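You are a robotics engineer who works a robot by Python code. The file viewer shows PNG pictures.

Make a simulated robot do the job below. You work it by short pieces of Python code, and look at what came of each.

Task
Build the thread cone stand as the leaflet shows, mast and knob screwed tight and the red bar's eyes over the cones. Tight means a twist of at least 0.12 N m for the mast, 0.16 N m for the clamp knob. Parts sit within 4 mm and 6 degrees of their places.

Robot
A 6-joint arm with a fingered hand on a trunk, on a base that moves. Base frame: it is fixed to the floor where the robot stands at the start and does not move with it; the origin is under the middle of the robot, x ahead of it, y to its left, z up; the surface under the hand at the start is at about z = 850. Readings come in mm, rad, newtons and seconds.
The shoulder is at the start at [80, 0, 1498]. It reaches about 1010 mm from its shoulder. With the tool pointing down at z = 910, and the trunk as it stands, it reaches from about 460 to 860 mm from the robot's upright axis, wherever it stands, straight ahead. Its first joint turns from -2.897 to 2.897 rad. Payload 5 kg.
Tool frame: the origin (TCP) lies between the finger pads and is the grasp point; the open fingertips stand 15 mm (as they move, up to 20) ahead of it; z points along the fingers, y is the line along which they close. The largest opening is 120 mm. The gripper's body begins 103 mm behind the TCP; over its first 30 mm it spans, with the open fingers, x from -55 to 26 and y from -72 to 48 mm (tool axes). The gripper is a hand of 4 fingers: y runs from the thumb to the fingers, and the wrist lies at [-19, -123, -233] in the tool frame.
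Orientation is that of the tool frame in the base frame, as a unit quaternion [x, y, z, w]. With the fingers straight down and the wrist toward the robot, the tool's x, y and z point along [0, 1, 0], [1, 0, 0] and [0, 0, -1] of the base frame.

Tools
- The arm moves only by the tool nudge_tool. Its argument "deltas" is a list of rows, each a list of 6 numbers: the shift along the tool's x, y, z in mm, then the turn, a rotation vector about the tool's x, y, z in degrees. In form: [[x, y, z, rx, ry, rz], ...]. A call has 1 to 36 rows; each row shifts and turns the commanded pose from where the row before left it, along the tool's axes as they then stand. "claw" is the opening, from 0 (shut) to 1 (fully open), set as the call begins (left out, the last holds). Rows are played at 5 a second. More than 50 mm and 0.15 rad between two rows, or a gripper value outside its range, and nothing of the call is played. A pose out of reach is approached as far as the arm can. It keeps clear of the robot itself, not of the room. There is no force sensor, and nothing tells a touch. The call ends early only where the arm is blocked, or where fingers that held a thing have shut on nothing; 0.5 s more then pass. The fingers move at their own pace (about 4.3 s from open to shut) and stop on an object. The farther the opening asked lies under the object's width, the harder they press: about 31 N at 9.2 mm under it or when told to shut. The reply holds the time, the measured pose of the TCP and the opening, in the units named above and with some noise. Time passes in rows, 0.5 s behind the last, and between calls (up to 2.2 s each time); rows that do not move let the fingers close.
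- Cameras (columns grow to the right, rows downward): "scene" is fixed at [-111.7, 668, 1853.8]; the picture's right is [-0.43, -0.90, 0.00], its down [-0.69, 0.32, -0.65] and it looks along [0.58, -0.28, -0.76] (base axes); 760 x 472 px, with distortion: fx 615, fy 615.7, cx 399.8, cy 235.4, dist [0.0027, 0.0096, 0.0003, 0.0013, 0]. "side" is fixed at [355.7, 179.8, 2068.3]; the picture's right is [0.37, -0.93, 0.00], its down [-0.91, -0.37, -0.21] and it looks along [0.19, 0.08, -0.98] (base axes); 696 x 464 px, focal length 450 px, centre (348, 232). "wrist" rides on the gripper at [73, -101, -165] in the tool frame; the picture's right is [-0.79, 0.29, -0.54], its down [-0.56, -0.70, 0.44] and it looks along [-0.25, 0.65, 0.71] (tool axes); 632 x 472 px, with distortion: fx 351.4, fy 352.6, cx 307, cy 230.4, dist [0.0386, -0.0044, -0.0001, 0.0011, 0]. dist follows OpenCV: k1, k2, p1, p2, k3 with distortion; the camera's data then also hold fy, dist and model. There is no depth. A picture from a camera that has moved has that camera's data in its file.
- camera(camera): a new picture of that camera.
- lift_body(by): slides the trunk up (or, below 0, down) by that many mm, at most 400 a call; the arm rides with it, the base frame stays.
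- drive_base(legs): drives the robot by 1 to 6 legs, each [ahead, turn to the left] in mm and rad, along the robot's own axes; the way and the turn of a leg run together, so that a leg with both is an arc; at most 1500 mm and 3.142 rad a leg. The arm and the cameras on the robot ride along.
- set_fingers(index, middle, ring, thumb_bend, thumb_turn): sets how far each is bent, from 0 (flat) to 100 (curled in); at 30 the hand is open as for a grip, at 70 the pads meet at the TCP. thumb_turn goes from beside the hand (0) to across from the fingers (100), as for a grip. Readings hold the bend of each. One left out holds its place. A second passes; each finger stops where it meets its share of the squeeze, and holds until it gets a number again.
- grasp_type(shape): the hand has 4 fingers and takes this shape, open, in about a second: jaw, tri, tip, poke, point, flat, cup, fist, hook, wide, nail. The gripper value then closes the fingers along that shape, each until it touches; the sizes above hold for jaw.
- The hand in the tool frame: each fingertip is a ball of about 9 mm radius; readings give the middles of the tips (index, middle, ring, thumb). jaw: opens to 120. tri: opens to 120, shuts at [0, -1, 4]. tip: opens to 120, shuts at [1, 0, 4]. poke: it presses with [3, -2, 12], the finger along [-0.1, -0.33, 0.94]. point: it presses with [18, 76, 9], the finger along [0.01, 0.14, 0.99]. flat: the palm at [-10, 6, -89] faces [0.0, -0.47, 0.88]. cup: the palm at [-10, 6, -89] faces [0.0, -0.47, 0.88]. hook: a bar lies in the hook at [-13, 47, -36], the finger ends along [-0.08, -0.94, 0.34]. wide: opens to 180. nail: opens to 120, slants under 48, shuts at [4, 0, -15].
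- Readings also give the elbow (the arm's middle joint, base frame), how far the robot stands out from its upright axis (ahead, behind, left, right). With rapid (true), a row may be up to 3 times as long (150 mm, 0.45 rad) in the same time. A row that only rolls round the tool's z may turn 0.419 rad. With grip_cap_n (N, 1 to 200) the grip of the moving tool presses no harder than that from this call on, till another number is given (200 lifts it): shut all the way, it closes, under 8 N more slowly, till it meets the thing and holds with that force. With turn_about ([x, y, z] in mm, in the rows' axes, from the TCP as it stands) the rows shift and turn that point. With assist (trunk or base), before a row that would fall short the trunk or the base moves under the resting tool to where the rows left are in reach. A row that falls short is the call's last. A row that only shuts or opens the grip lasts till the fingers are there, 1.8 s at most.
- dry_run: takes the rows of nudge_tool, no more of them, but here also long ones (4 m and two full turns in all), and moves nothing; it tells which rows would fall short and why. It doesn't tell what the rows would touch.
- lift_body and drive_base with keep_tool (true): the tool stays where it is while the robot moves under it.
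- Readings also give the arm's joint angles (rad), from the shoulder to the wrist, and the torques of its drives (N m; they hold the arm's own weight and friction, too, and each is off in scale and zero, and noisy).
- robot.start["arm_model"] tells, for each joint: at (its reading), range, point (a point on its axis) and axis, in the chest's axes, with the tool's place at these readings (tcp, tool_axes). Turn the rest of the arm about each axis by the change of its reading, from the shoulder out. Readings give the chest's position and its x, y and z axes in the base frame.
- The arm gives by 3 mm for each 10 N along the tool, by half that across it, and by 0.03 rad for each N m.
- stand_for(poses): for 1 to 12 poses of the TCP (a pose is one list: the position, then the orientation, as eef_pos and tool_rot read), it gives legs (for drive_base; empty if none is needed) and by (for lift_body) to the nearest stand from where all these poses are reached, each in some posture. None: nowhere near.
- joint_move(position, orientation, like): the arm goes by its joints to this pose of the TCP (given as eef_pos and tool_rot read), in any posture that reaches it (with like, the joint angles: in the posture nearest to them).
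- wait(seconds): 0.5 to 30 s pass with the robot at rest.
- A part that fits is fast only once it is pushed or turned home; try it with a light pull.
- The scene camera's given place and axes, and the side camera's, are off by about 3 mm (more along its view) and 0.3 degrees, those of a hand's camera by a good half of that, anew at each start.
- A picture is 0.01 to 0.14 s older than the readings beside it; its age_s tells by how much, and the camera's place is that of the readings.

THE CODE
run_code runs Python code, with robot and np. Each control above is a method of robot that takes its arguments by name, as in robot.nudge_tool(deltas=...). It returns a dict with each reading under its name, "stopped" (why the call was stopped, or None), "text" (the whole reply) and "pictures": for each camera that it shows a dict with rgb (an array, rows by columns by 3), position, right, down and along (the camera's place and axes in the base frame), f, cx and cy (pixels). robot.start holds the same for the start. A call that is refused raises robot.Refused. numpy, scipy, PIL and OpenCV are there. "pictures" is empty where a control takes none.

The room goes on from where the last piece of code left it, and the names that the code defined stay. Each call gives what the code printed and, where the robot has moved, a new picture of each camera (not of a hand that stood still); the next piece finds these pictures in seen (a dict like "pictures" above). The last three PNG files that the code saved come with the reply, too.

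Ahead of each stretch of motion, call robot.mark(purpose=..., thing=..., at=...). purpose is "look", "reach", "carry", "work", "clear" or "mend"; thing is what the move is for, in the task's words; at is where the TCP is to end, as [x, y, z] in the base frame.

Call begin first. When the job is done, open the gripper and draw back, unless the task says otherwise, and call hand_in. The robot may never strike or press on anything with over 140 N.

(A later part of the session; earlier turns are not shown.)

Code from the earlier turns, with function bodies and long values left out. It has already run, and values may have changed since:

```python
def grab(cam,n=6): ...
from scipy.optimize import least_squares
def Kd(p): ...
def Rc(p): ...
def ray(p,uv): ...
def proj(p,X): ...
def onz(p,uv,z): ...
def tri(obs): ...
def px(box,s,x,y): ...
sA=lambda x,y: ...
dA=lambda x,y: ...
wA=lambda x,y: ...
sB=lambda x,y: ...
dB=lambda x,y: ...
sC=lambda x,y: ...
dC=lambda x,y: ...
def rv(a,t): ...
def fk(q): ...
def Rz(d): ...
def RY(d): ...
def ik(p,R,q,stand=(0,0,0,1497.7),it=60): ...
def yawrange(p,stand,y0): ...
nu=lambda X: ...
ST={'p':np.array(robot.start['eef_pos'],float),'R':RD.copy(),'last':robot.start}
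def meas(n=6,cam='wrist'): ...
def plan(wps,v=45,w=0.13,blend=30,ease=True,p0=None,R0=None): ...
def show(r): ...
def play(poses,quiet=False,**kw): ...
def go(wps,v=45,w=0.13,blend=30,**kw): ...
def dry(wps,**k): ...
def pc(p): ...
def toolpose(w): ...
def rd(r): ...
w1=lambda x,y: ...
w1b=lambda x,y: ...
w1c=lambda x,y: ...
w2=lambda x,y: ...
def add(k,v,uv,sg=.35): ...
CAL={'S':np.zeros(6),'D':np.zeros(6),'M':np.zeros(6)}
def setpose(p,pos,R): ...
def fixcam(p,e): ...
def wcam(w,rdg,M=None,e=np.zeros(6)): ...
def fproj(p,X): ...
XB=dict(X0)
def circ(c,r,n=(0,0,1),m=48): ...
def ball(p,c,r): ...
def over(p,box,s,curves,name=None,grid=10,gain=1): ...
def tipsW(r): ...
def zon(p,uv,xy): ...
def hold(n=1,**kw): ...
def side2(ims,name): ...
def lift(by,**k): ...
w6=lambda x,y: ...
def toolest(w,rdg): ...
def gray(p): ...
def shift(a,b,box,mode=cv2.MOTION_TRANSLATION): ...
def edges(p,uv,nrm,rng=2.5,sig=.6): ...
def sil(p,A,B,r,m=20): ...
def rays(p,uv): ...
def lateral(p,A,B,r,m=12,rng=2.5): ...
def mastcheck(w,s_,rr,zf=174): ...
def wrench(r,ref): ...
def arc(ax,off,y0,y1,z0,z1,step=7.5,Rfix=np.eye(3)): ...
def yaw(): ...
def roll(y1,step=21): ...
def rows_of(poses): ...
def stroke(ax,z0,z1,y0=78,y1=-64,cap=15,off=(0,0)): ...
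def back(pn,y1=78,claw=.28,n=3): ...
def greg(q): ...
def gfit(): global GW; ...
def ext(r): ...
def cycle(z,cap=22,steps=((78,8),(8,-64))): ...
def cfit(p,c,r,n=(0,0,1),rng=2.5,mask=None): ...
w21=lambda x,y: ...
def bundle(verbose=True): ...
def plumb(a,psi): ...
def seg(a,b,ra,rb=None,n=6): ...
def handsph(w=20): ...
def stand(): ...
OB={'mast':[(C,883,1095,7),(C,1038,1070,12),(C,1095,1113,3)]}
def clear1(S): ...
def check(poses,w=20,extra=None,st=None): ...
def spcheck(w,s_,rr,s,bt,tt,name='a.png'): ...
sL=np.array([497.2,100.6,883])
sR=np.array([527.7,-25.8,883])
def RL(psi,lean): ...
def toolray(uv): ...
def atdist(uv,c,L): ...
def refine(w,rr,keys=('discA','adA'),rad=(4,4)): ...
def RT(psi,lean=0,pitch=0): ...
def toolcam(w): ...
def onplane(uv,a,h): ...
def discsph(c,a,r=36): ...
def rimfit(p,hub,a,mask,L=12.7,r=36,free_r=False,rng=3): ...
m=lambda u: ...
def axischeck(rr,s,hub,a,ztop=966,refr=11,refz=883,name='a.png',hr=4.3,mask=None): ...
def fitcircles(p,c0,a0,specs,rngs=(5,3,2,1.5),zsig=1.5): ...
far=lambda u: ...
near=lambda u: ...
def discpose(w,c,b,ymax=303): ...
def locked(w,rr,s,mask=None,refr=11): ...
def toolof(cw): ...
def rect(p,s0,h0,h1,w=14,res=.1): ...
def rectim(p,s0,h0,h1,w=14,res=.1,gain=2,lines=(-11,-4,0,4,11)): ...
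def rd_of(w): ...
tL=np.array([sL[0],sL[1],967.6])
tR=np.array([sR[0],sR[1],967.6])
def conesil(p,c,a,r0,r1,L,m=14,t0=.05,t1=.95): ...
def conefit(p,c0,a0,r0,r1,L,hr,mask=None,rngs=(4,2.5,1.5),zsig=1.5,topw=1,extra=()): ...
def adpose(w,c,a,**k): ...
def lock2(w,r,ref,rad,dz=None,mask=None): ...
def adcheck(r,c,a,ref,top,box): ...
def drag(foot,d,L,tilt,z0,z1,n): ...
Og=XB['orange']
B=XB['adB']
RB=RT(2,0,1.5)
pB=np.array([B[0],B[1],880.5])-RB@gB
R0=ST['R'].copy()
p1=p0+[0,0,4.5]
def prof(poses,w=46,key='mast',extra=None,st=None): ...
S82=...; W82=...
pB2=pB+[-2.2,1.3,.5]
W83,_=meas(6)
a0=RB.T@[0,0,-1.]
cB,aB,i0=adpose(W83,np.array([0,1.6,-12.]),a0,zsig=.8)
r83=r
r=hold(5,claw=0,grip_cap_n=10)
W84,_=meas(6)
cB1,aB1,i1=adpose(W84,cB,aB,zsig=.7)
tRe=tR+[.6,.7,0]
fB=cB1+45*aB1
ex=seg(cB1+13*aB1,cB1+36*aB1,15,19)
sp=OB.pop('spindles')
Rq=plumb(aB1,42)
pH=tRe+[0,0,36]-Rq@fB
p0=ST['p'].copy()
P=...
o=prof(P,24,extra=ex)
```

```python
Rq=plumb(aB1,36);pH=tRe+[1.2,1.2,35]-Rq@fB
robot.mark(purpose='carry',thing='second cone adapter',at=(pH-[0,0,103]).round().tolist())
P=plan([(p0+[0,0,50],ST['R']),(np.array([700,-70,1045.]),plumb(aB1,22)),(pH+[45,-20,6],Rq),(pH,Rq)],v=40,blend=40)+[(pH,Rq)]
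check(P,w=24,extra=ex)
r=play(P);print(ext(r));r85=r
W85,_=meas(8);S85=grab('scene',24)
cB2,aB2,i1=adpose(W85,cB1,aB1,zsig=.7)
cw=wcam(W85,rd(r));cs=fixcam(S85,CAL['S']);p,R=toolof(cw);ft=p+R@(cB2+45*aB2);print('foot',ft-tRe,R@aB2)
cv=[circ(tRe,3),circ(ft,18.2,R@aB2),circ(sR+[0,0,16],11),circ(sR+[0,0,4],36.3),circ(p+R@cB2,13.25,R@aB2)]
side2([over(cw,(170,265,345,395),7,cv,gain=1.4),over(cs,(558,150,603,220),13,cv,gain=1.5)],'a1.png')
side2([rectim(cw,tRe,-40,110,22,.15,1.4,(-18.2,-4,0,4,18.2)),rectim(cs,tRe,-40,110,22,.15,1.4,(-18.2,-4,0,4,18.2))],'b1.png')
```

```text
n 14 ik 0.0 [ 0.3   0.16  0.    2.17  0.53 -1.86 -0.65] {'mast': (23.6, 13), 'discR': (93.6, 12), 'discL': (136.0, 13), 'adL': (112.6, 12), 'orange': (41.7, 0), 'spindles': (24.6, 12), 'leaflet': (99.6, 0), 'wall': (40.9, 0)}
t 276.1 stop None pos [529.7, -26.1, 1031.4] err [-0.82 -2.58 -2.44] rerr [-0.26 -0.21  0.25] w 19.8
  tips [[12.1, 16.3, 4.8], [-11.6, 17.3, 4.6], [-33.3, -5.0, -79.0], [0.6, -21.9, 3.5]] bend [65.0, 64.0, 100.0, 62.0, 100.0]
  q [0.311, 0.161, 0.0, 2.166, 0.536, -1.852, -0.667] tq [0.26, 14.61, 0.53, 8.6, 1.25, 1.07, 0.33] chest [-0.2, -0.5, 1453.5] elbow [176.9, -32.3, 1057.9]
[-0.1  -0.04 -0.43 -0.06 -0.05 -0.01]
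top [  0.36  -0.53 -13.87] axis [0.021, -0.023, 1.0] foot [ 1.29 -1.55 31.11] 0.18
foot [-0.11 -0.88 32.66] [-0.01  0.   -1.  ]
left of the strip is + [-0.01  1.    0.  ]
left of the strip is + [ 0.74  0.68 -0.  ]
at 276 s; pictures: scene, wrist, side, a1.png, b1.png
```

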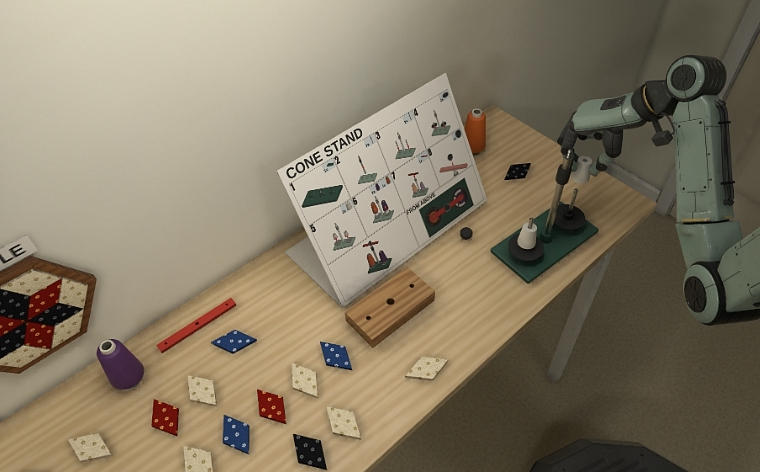

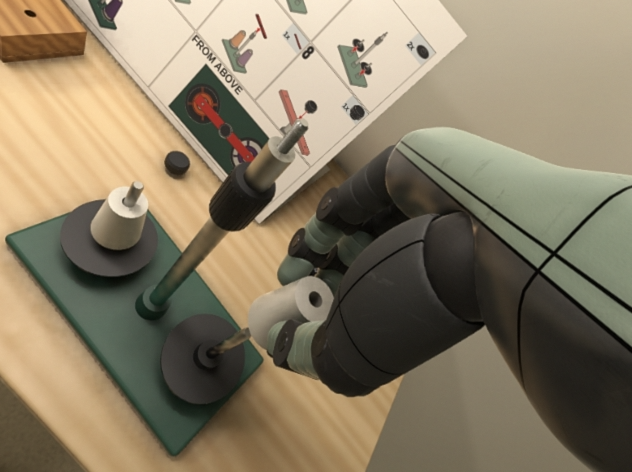

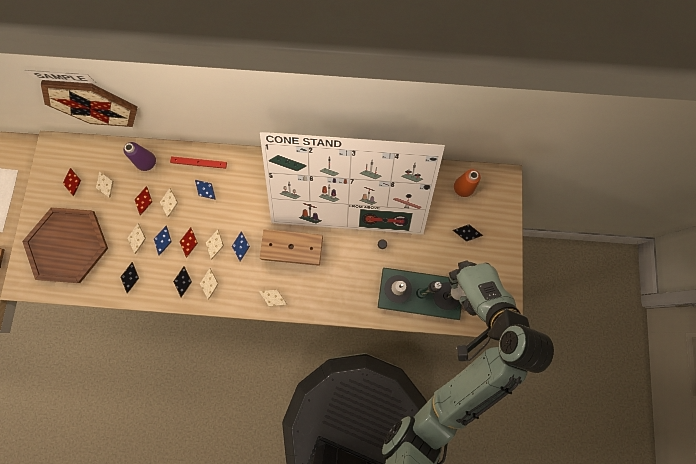

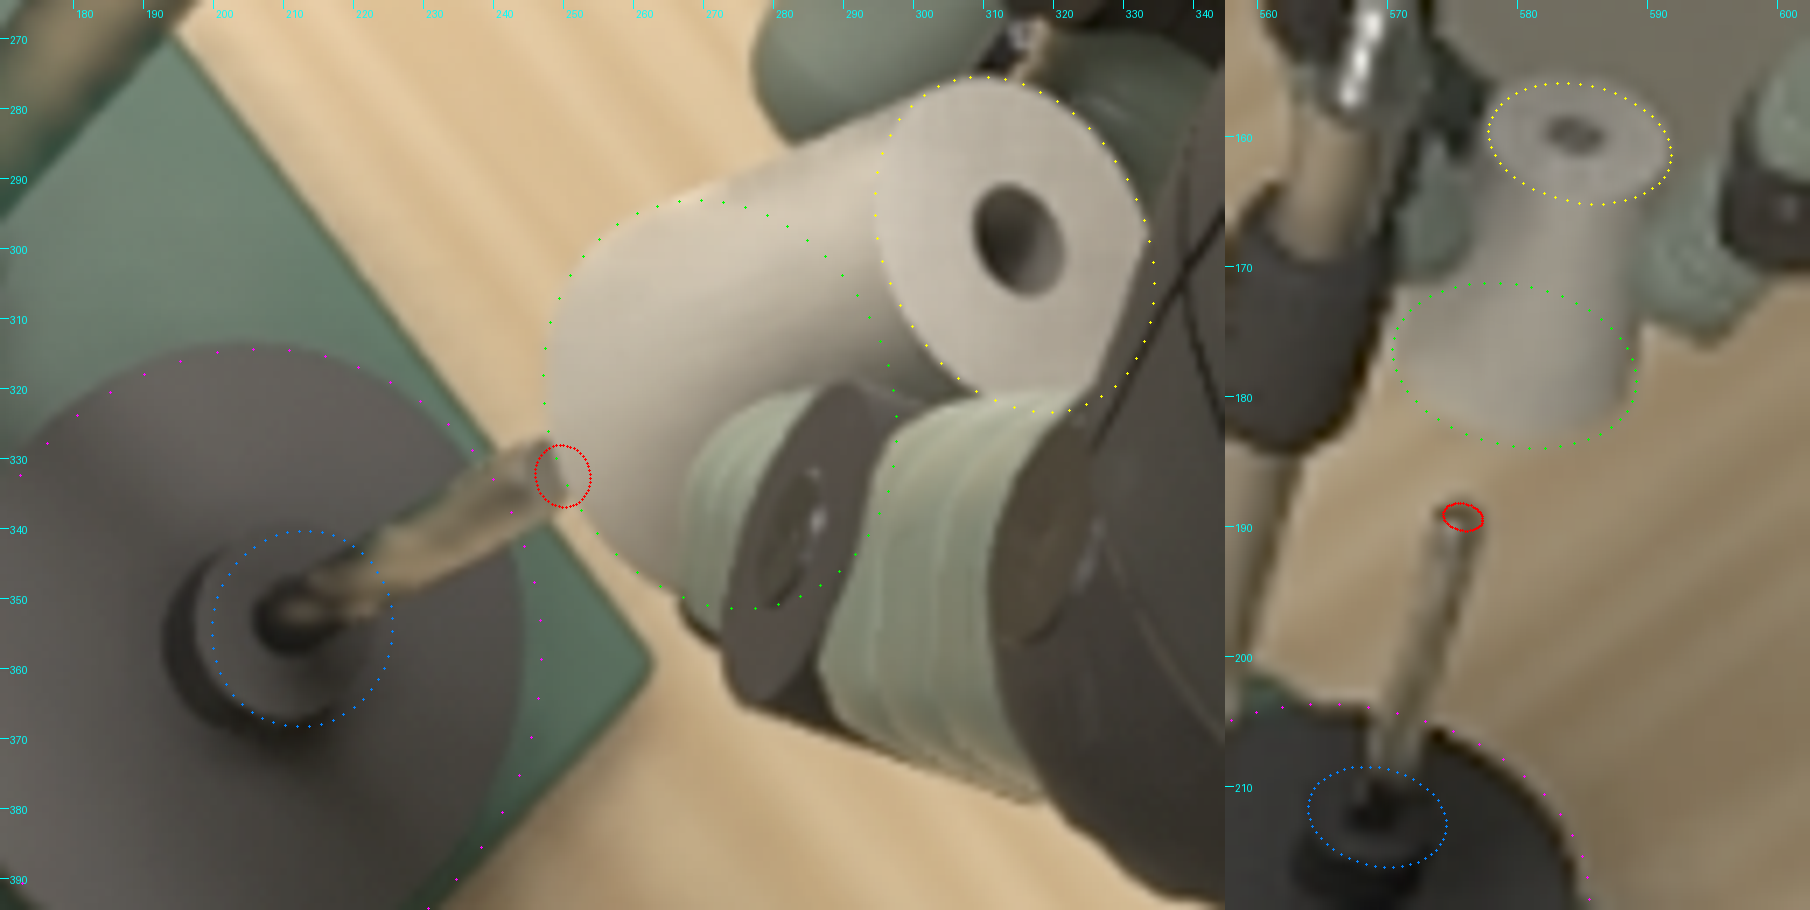

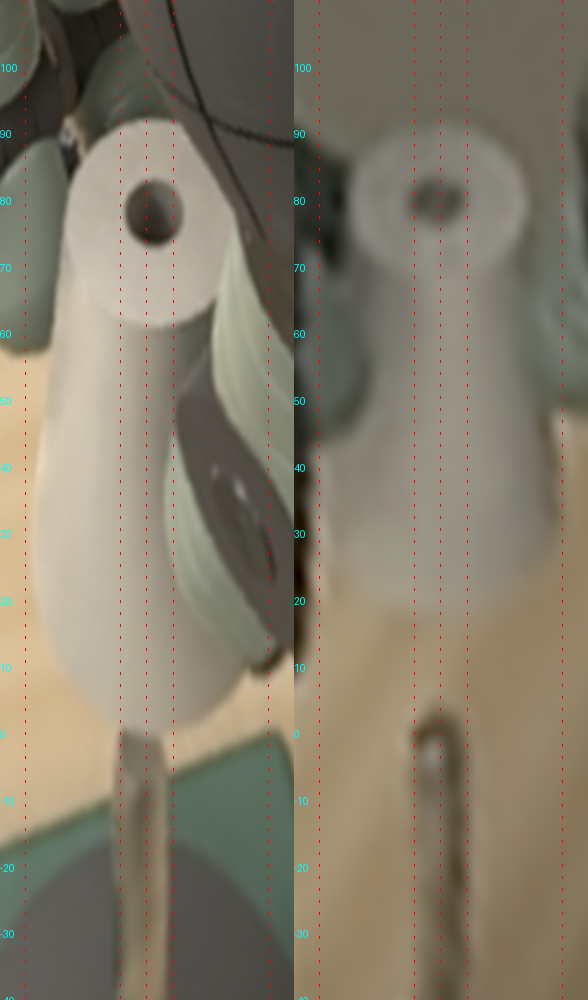

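```python
cw85=wcam(W85,rd(r85));cw85['position']=cw85['position']+[1.2,-1.0,1.5]
f=cfit(cw85,sR+[0,0,16],11,rng=3);hubR=onz(cw85,f[0],899);print('hub',hubR-sR,f)
f=cfit(cw85,sR+[0,0,4],36.3,rng=3);dscR=onz(cw85,f[0],887);print('disc',dscR-sR,f)
p0=ST['p'].copy();R0=ST['R'].copy()
r=go([(p0+[-.7,1.5,-30],R0)],v=10);print(ext(r))
W86,_=meas(8);S86=grab('scene',24)
cB2,aB2,i1=adpose(W86,cB2,aB2,zsig=.7)
for ref,rad in((dscR,36.3),(hubR,11)):
    cw=lock2(W86,r,ref,rad,-1.0);p,R=toolof(cw);ft=p+R@(cB2+45*aB2);print('foot-top',ft-tRe,R@aB2)
cs=fixcam(S86,CAL['S'])
s,a,b=lateral(cw,tRe-[0,0,50],tRe-[0,0,30],4,m=8);print(s,a,b,(a+b)/2)
cv=[circ(tRe,3),circ(ft,18.2,R@aB2),circ(hubR,11),circ(dscR,36),circ(p+R@cB2,13.25,R@aB2)]
side2([over(cs,(558,160,603,225),13,cv,gain=1.5),rectim(cw,tRe,-60,70,22,.15,1.4,(-18.2,-4,0,4,18.2)),rectim(cs,tRe,-60,70,22,.15,1.4,(-18.2,-4,0,4,18.2))],'a.png')
```

```text
hub [ 0.5   0.85 16.  ] (array([210.65, 352.75]), np.float64(10.988109638535438), 0.156106559120229, array([ 0.11, -1.25]))
disc [0.58 0.84 4.  ] (array([205.58, 355.65]), np.float64(35.93405790033426), 0.1897496106654693, array([ 0.2 , -1.25]))
t 277.4 stop None pos [529.1, -24.9, 1002.3] err [-0.72 -2.88 -1.54] rerr [-0.15 -0.    0.25] w 19.8
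  tips [[12.1, 16.3, 4.8], [-11.6, 17.3, 4.6], [-33.3, -5.0, -79.0], [0.6, -21.9, 3.5]] bend [65.0, 64.0, 100.0, 62.0, 100.0]
  q [0.307, 0.117, 0.0, 2.121, 0.524, -1.775, -0.71] tq [-0.11, 13.43, 0.66, 9.5, 1.2, 1.15, 0.26] chest [0.1, -0.5, 1453.5] elbow [161.6, -28.9, 1053.1]
[ 0.12 -0.26 -0.22  0.09  0.11  0.06]
top [  0.51  -0.63 -13.98] axis [0.019, -0.023, 1.0] foot [ 1.36 -1.67 31.  ] 0.19
lock [ 0.86 -0.49  0.  ] (np.float64(36.25187108486032), 0.2820820481939629)
foot-top [-0.08 -0.14  4.22] [-0.02  0.   -1.  ]
lock [ 0.72 -0.5   0.  ] (np.float64(11.085192610416714), 0.1092437672793932)
foot-top [-0.21 -0.15  4.22] [-0.02  0.   -1.  ]
[-0.01  1.    0.  ] [2.33  nan  nan 2.87 2.8  2.67 2.55  nan] [-3.     nan -2.73 -2.88 -3.44 -4.07 -4.07 -4.  ] [-0.33   nan   nan -0.01 -0.32 -0.7  -0.76   nan]
left of the strip is + [-0.01  1.    0.  ]
left of the strip is + [ 0.74  0.68 -0.  ]
at 277 s; pictures: scene, wrist, side, a.png
```

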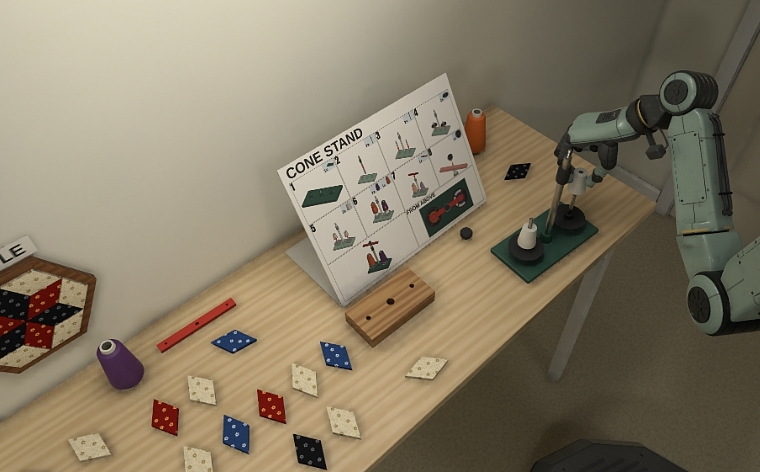

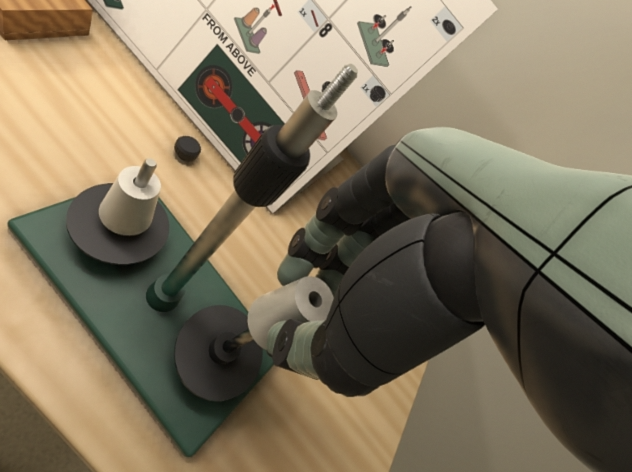

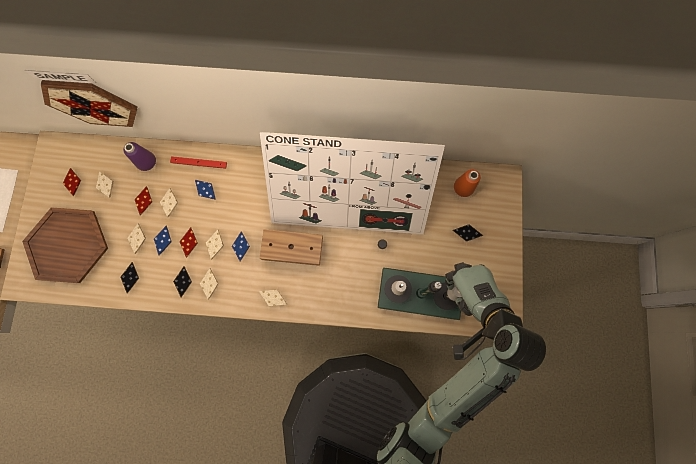

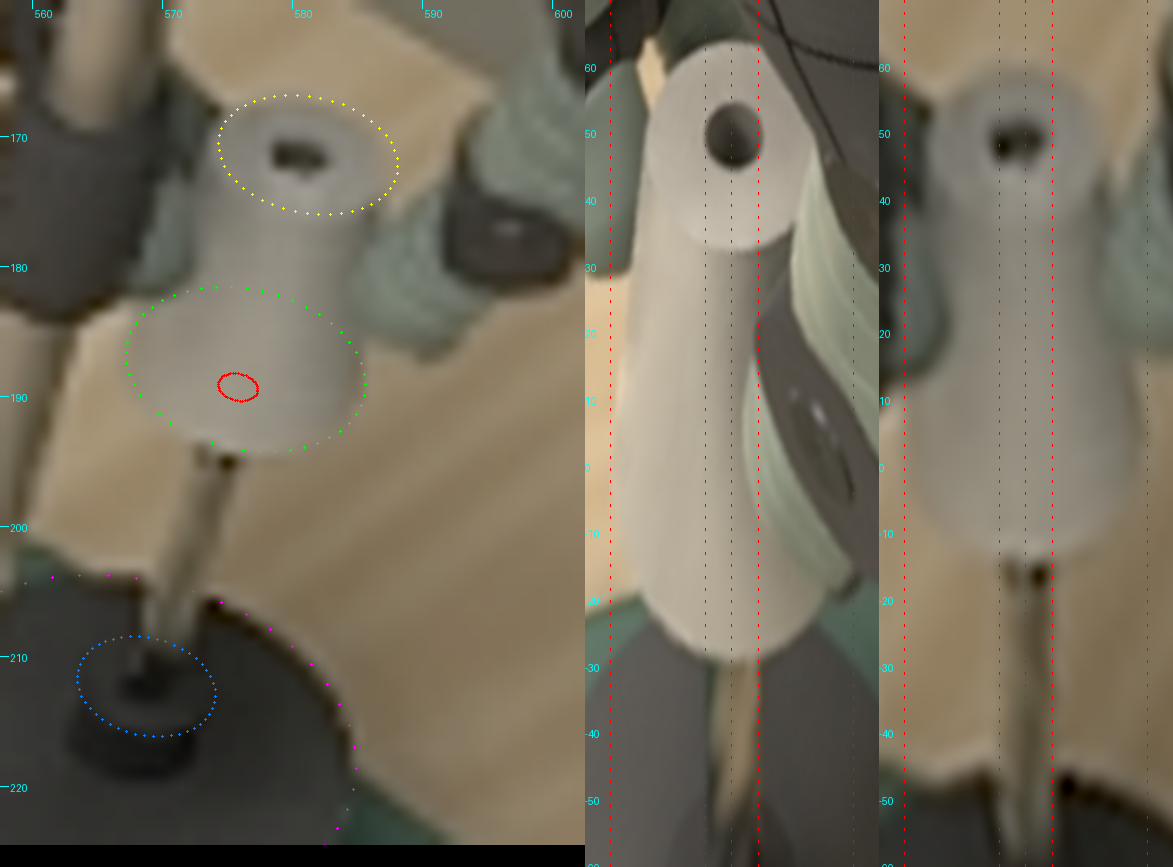

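```python
p0=ST['p'].copy();R0=ST['R'].copy()
r=play([(p0+[.1,0,-z],R0) for z in (1.2,2.8,4.4,5.8)]);e_=ext(r);print(e_)
cB2,aB2,W87,S87=adcheck(r,cB2,aB2,hubR,tRe,(558,160,603,225))
```

```text
t 278.6 stop None pos [531.2, -24.3, 995.5] err [ 1.28 -2.28 -2.54] rerr [-0.15 -0.    0.25] w 20.1
  tips [[11.8, 15.9, 3.8], [-11.6, 17.3, 4.6], [-33.3, -5.0, -79.0], [0.6, -21.9, 3.5]] bend [65.0, 64.0, 100.0, 61.0, 100.0]
  q [0.304, 0.11, 0.0, 2.112, 0.52, -1.761, -0.717] tq [0.53, 13.22, 0.52, 9.37, 1.33, 1.09, 0.25] chest [0.0, -0.3, 1453.5] elbow [158.9, -24.9, 1052.9]
[ 0.29  0.12 -0.11 -0.07  0.12 -0.02]
top [  0.31  -0.46 -14.3 ] axis [0.021, -0.037, 0.999] foot [ 1.25 -2.13 30.66] 0.2
lock [-0.02 -0.03  0.  ] (np.float64(10.977428035931815), 0.13968582455777212)
foot-top [ 0.81  0.55 -2.79] [-0.03 -0.   -1.  ]
left of the strip is + [-0.  1.  0.]
left of the strip is + [ 0.74  0.68 -0.  ]
at 279 s; pictures: scene, wrist, side, a.png
```

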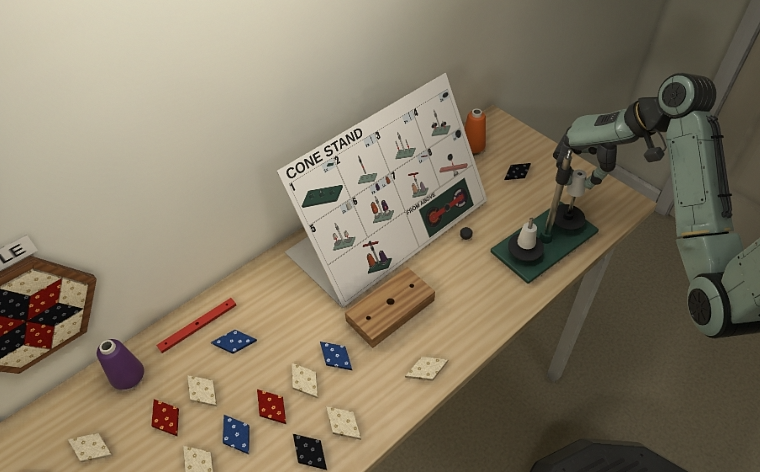

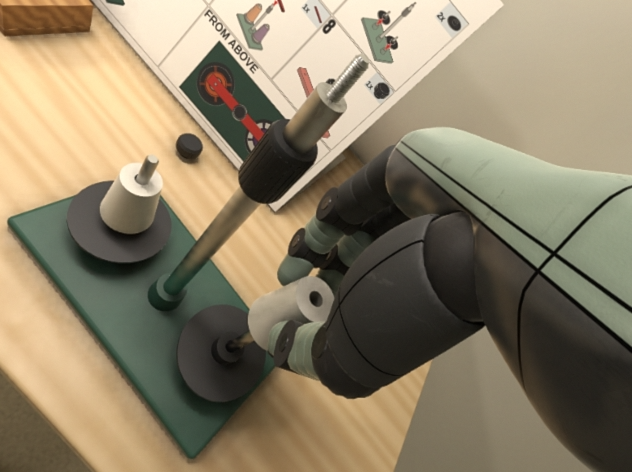

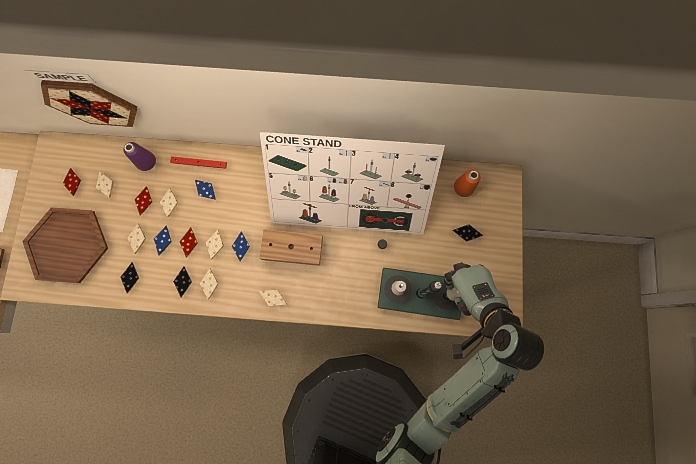

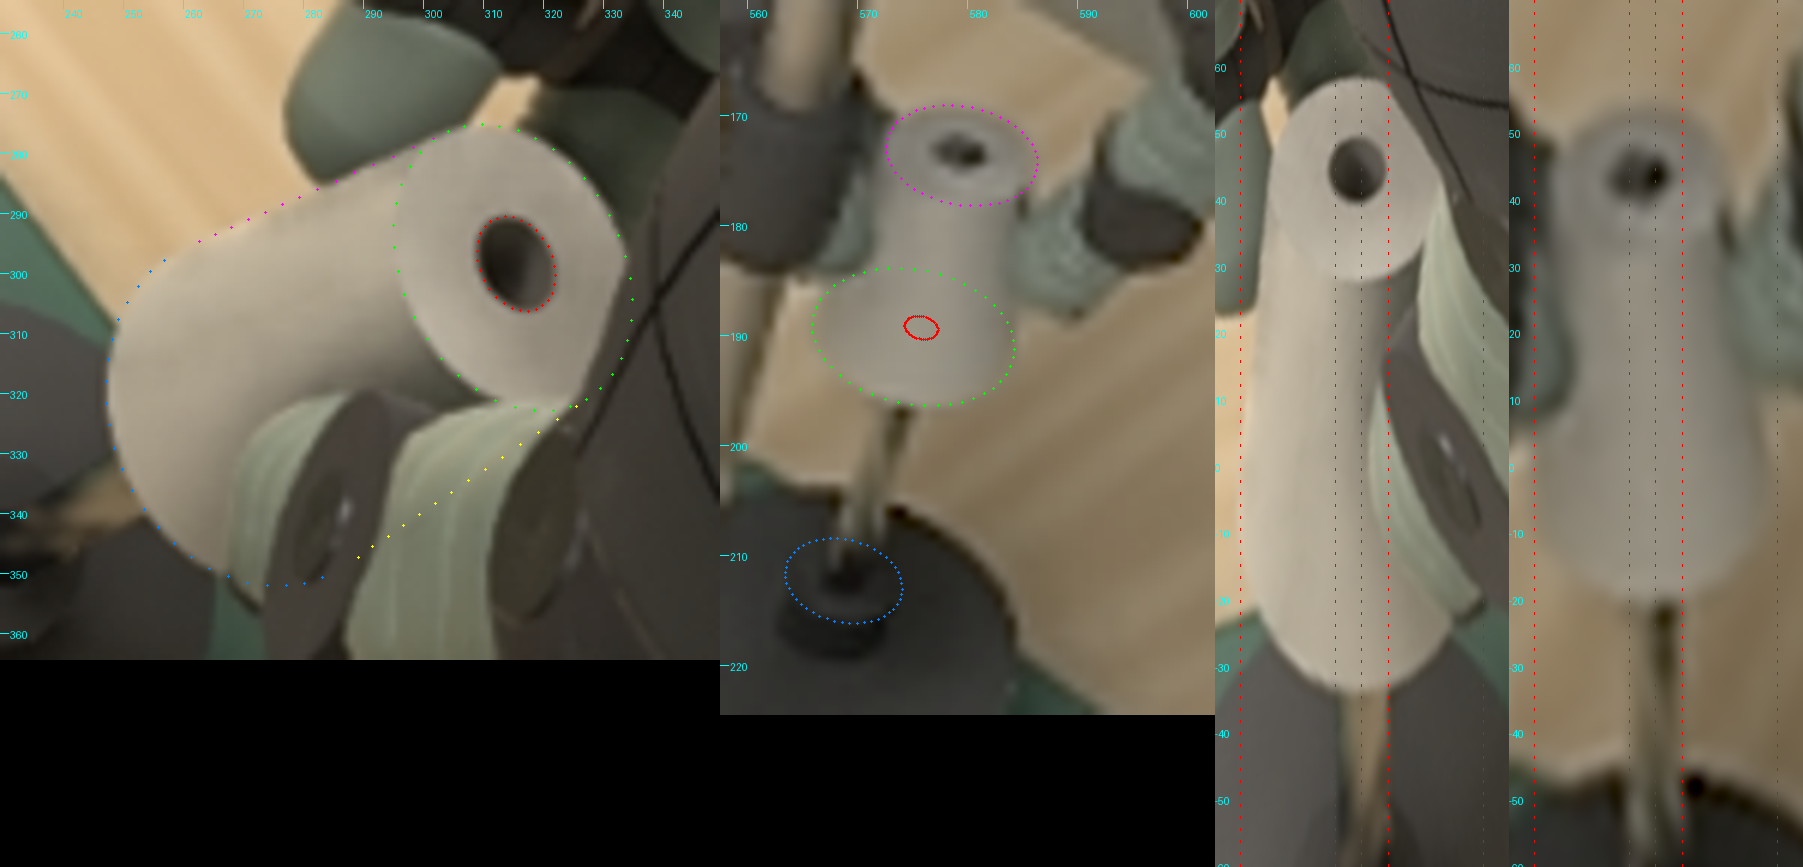

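```python
foot=cB2+45*aB2;F=ST['p']+ST['R']@foot;Rq=plumb((aB2+aB1)/2+[.005,-.005,0],36)
r=go([(F+[-.3,-.2,-5]-Rq@foot,Rq)],v=2.5);e_=ext(r);print(e_)
if e_[2]<3:
    zt=900.9-1.2+.8
    P=plan([(np.array([F[0]-.8,F[1]-.6,zt+3])-Rq@foot,Rq)],v=13);P+=[(P[-1][0]-[0,0,3],Rq)]
    r=play(P);e_=ext(r);print(e_)
    W88,_=meas(4);cB2,aB2,i1=adpose(W88,cB2,aB2,zsig=.7);p,R=rd(r);print(p+R@(cB2+45*aB2)-sR);i1.save('a.png')
```

```text
t 279.8 stop None pos [530.3, -25.6, 991.6] err [ 1.37 -3.39 -1.48] rerr [-0.05 -0.06  0.25] w 20.1
  tips [[11.8, 15.9, 3.8], [-11.6, 17.3, 4.6], [-33.3, -5.0, -79.0], [0.6, -21.9, 3.5]] bend [65.0, 64.0, 100.0, 61.0, 100.0]
  q [0.311, 0.091, 0.0, 2.114, 0.525, -1.728, -0.737] tq [0.02, 12.95, 0.71, 9.7, 1.28, 1.19, 0.28] chest [-0.1, -0.4, 1453.5] elbow [150.3, -24.0, 1052.5]
[ 0.16 -0.28 -0.3   0.06  0.13  0.07]
t 281.8 stop None pos [528.4, -25.6, 930.9] err [-0.03 -2.99 -0.33] rerr [-0.05 -0.06  0.25] w 20.8
  tips [[11.8, 15.9, 3.8], [-11.6, 17.3, 4.6], [-33.3, -5.0, -79.0], [0.6, -21.9, 3.5]] bend [65.0, 64.0, 100.0, 61.0, 100.0]
  q [0.312, 0.023, 0.0, 1.997, 0.52, -1.571, -0.829] tq [0.41, 11.67, 0.66, 8.82, 1.18, 0.86, 0.22] chest [-0.4, -0.4, 1453.5] elbow [128.2, -14.1, 1049.6]
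[-0.75  0.27  2.6  -0.08 -0.02 -0.08]
top [  0.34  -0.61 -14.38] axis [0.021, -0.032, 0.999] foot [ 1.27 -2.07 30.59] 0.21
[-0.65  0.08 17.24]
at 282 s; pictures: scene, wrist, side, a.png
```

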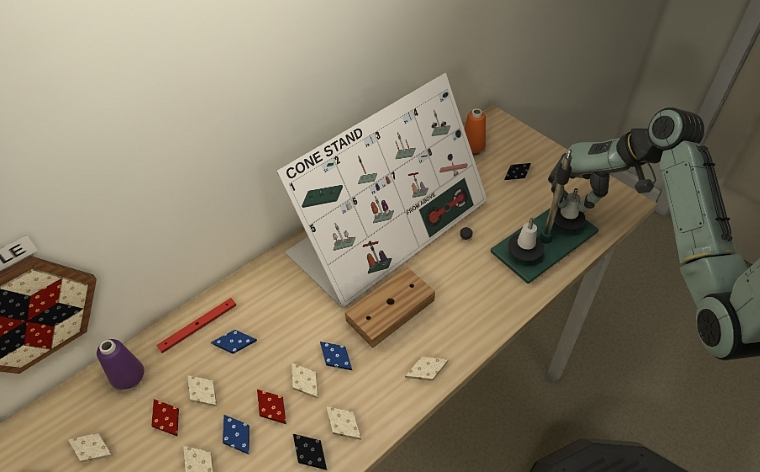

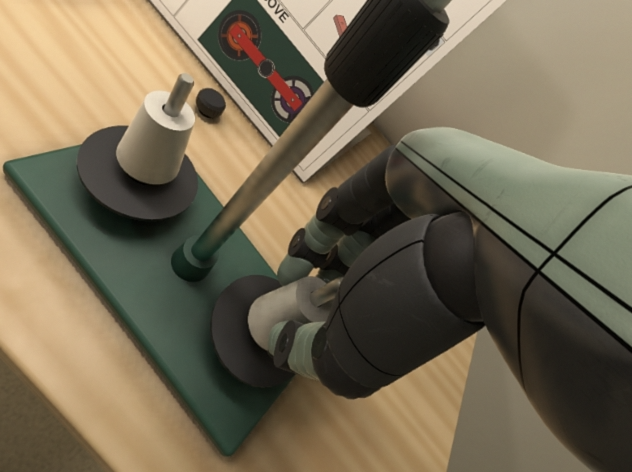

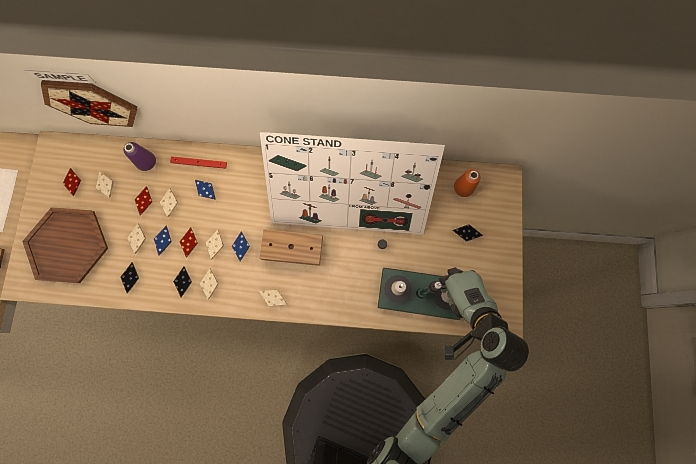

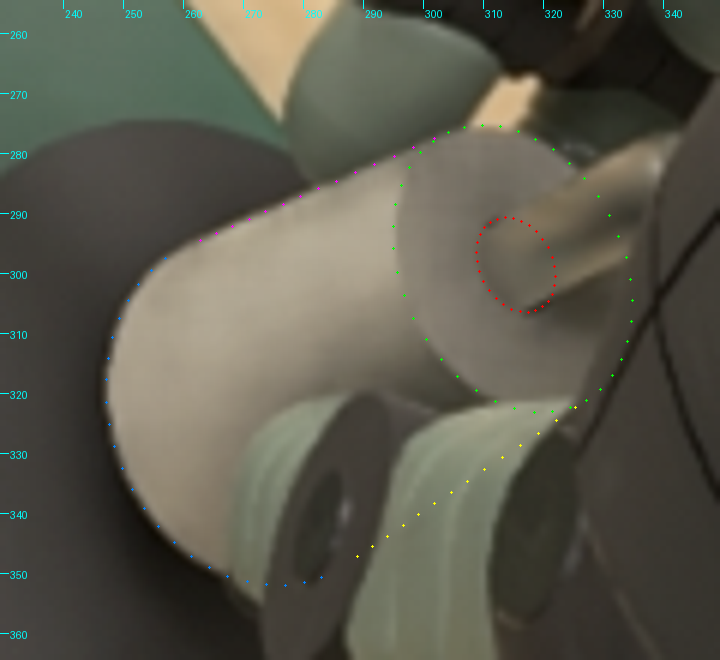

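```python
r82=rd_of(W82)[0]
c82=wcam(W82,rd(r82));c83=wcam(W83,rd(r83))
# tie both to the adapter's known place, as seen at the grasp
p,R=toolof(c83);Bw=p+R@cB;print('adapter top in the arm frame',Bw)
f=cfit(c82,B,13.25,rng=4);c82['position']=c82['position']+[0,0,-2.2];c82['position']=c82['position']+Bw-onz(c82,f[0],Bw[2])
fs=[cfit(c,Og,8.3,rng=5) for c in(c82,c83)];fo=[cfit(c,Og,11.8,rng=3) for c in(c82,c83)];print(fs,fo)
X,e=tri([(c82,(155.3,173.6)),(c83,(195,105))]);print(X,e)
def conecv(c,a):return [circ(c,8.3,a),circ(c,11.8,a),circ(c+9*a,12.6,a),circ(c+15*a,21.5,a),circ(c+97*a,31,a),circ(c+111*a,22,a)]
dn=np.array([0,0,-1.])
side2([over(c82,(35,135,215,335),5,conecv(X,dn),gain=1.5),over(c83,(50,65,250,305),4.5,conecv(X,dn),gain=1.5)],'a.png')
cs=fixcam(S82,CAL['S']);Pu=XB['purple']
side2([over(cs,(455,100,500,165),12,conecv(X,dn),gain=1.5),over(cs,(85,330,160,400),11,conecv(Pu,dn),gain=1.8)],'b.png')
```

```text
adapter top in the arm frame [847.98 -66.01 896.29]
[(array([159.66, 171.51]), np.float64(9.548281987080443), 0.18353784223220343, array([-0.71,  2.88])), (array([199.57, 102.76]), np.float64(9.522115074696826), 0.21276702094822164, array([-0.56,  3.04]))] [(array([160.52, 168.73]), np.float64(11.30193110307502), 0.2045444723512523, array([0.15, 0.09])), (array([202.38,  99.27]), np.float64(11.52019782136012), 0.27595861256064225, array([ 2.25, -0.45]))]
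[833.13  27.7  962.71] [0.1, 0.1]
at 282 s; pictures: a.png, b.png
```

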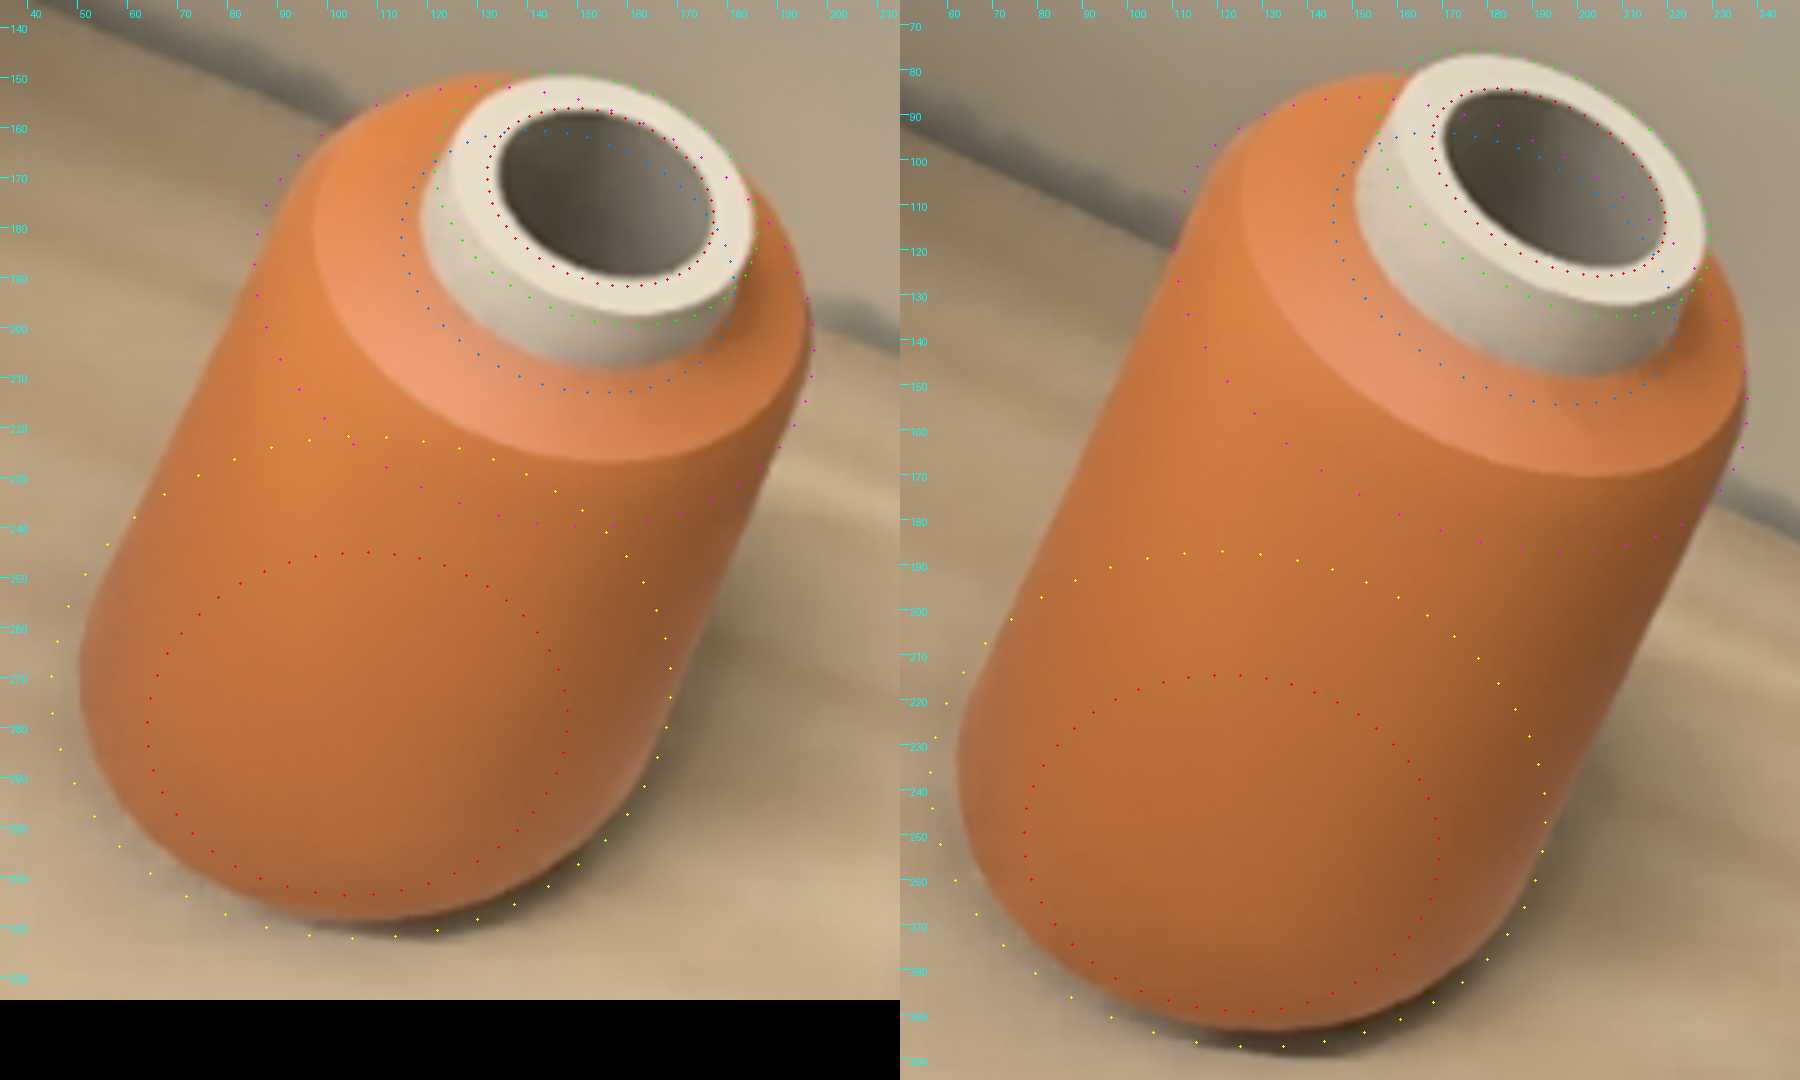

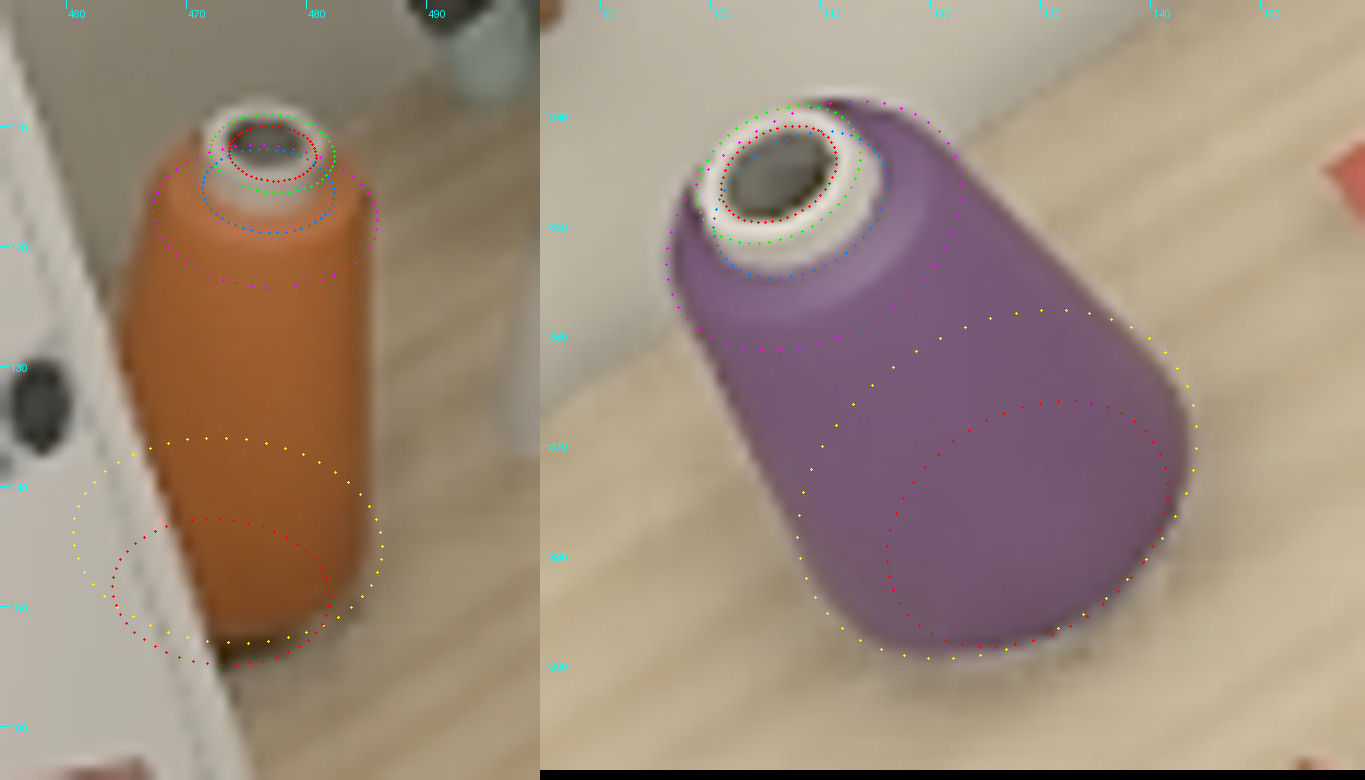

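```python
def arcpts(p,c,a,r,t0=-1.4,t1=1.4,m=24):
    v=p['position']-c;f1=v-(v@a)*a;f1/=np.linalg.norm(f1);f2=np.cross(a,f1);t=np.linspace(t0,t1,m);return c+r*(np.outer(np.cos(t),f1)+np.outer(np.sin(t),f2))
def tcurves(p,c,a,g):
    s1,s2=conesil(p,c+g[2]*a,a,g[3],g[5],g[4]-g[2],20,.1,.92)
    return [circ(c,g[0],a,36),circ(c,g[1],a,36),arcpts(p,c+g[2]*a,a,g[3]),arcpts(p,c+g[4]*a,a,g[5]),s1,s2]
def genfit(cams,cur,x0,rngs=(4,2.5,1.5),prior=None,mask=None):
    x=np.array(x0,float)
    for rg in rngs:
        E=[]
        for p in cams:
            for X in cur(p,x):
                u=fproj(p,X);t=np.gradient(u,axis=0);nr=np.c_[t[:,1],-t[:,0]];nr/=np.linalg.norm(nr,axis=1)[:,None]
                e,st=edges(p,u,nr,rg);ok=st>.25
                if mask is not None: ok&=mask(u)
                E.append((e,nr,ok))
        def fun(x):
            U=[fproj(p,X) for p in cams for X in cur(p,x)]
            return np.concatenate([((u-e)*nr).sum(1)[ok] for u,(e,nr,ok) in zip(U,E)]+([prior(x)] if prior else []))
        s=least_squares(fun,x,loss='cauchy',f_scale=.4);x=s.x
    return x,float(np.median(np.abs(s.fun)))
x,e=genfit([c82,c83],lambda p,x:tcurves(p,x[:3],dn,x[3:]),[833.5,27.3,962.7,7.8,11,11.5,18.8,97,29.3]);print(x,e)
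GC=x[3:];Ow=x[:3]
side2([over(c82,(35,135,215,335),4,tcurves(c82,Ow,dn,GC),gain=1.5),over(c83,(50,65,250,305),3.5,tcurves(c83,Ow,dn,GC),gain=1.5)],'a.png')
OB['adR']=[(sR,899,922,18.2),(sR,922,944,15.7)]
og=OB.pop('orange')
for tz in (1454,1490,1520,1540):
  for psi in (-25,-10,10,25):
    R=RT(psi,10,1.5);p=np.array([Ow[0],Ow[1],939])-R@[0,1,4.2];q,e,_=ik(p,R,r83['joint angles'],(0,0,0,tz),200);print(tz,psi,round(e,1),q,end=' ');prof([(p,R)],58,st=(0,0,0,tz))
OB['orange']=og
```

```text
[833.39  27.55 963.02   7.87  11.05   7.7   19.88  96.11  29.44] 0.16726497003898014
1454 -25 0.0 [-0.16  0.77  0.    0.87 -0.52 -1.17  0.62] mast [(169, 14)]
1454 -10 0.0 [-0.11  0.7   0.    1.   -0.35 -1.1   0.29] mast [(147, -2)]
1454 10 0.0 [-0.04  0.66  0.    1.07 -0.06 -1.04 -0.18] mast [(138, -5)]
1454 25 0.0 [ 0.01  0.68  0.    1.04  0.17 -1.05 -0.54] mast [(140, 6)]
1490 -25 0.0 [-0.16  0.79  0.    0.73 -0.55 -1.07  0.69] mast [(169, 39)]
1490 -10 0.0 [-0.11  0.7   0.    0.89 -0.37 -1.    0.33] mast [(147, 19)]
1490 10 0.0 [-0.04  0.66  0.    0.96 -0.07 -0.94 -0.17] mast [(138, 13)]
1490 25 0.0 [ 0.01  0.68  0.    0.94  0.18 -0.94 -0.57] mast [(140, 24)]
1520 -25 0.0 [-0.16  0.83  0.    0.56 -0.6  -0.96  0.77] mast [(169, 65)]
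1520 -10 0.0 [-0.11  0.72  0.    0.77 -0.4  -0.9   0.38] mast [(147, 38)]
1520 10 0.0 [-0.04  0.67  0.    0.85 -0.07 -0.84 -0.17] mast [(138, 31)]
1520 25 0.0 [ 0.01  0.69  0.    0.82  0.2  -0.84 -0.59] mast [(140, 41)]
1540 -25 0.0 [-0.16  0.9   0.    0.36 -0.66 -0.85  0.88] mast [(169, 89)]
1540 -10 0.0 [-0.11  0.74  0.    0.66 -0.43 -0.83  0.43] mast [(147, 53)]
1540 10 0.0 [-0.04  0.69  0.    0.76 -0.08 -0.77 -0.16] mast [(138, 44)]
1540 25 0.0 [ 0.01  0.71  0.    0.72  0.21 -0.77 -0.61] mast [(140, 54)]
at 282 s; pictures: a.png
```

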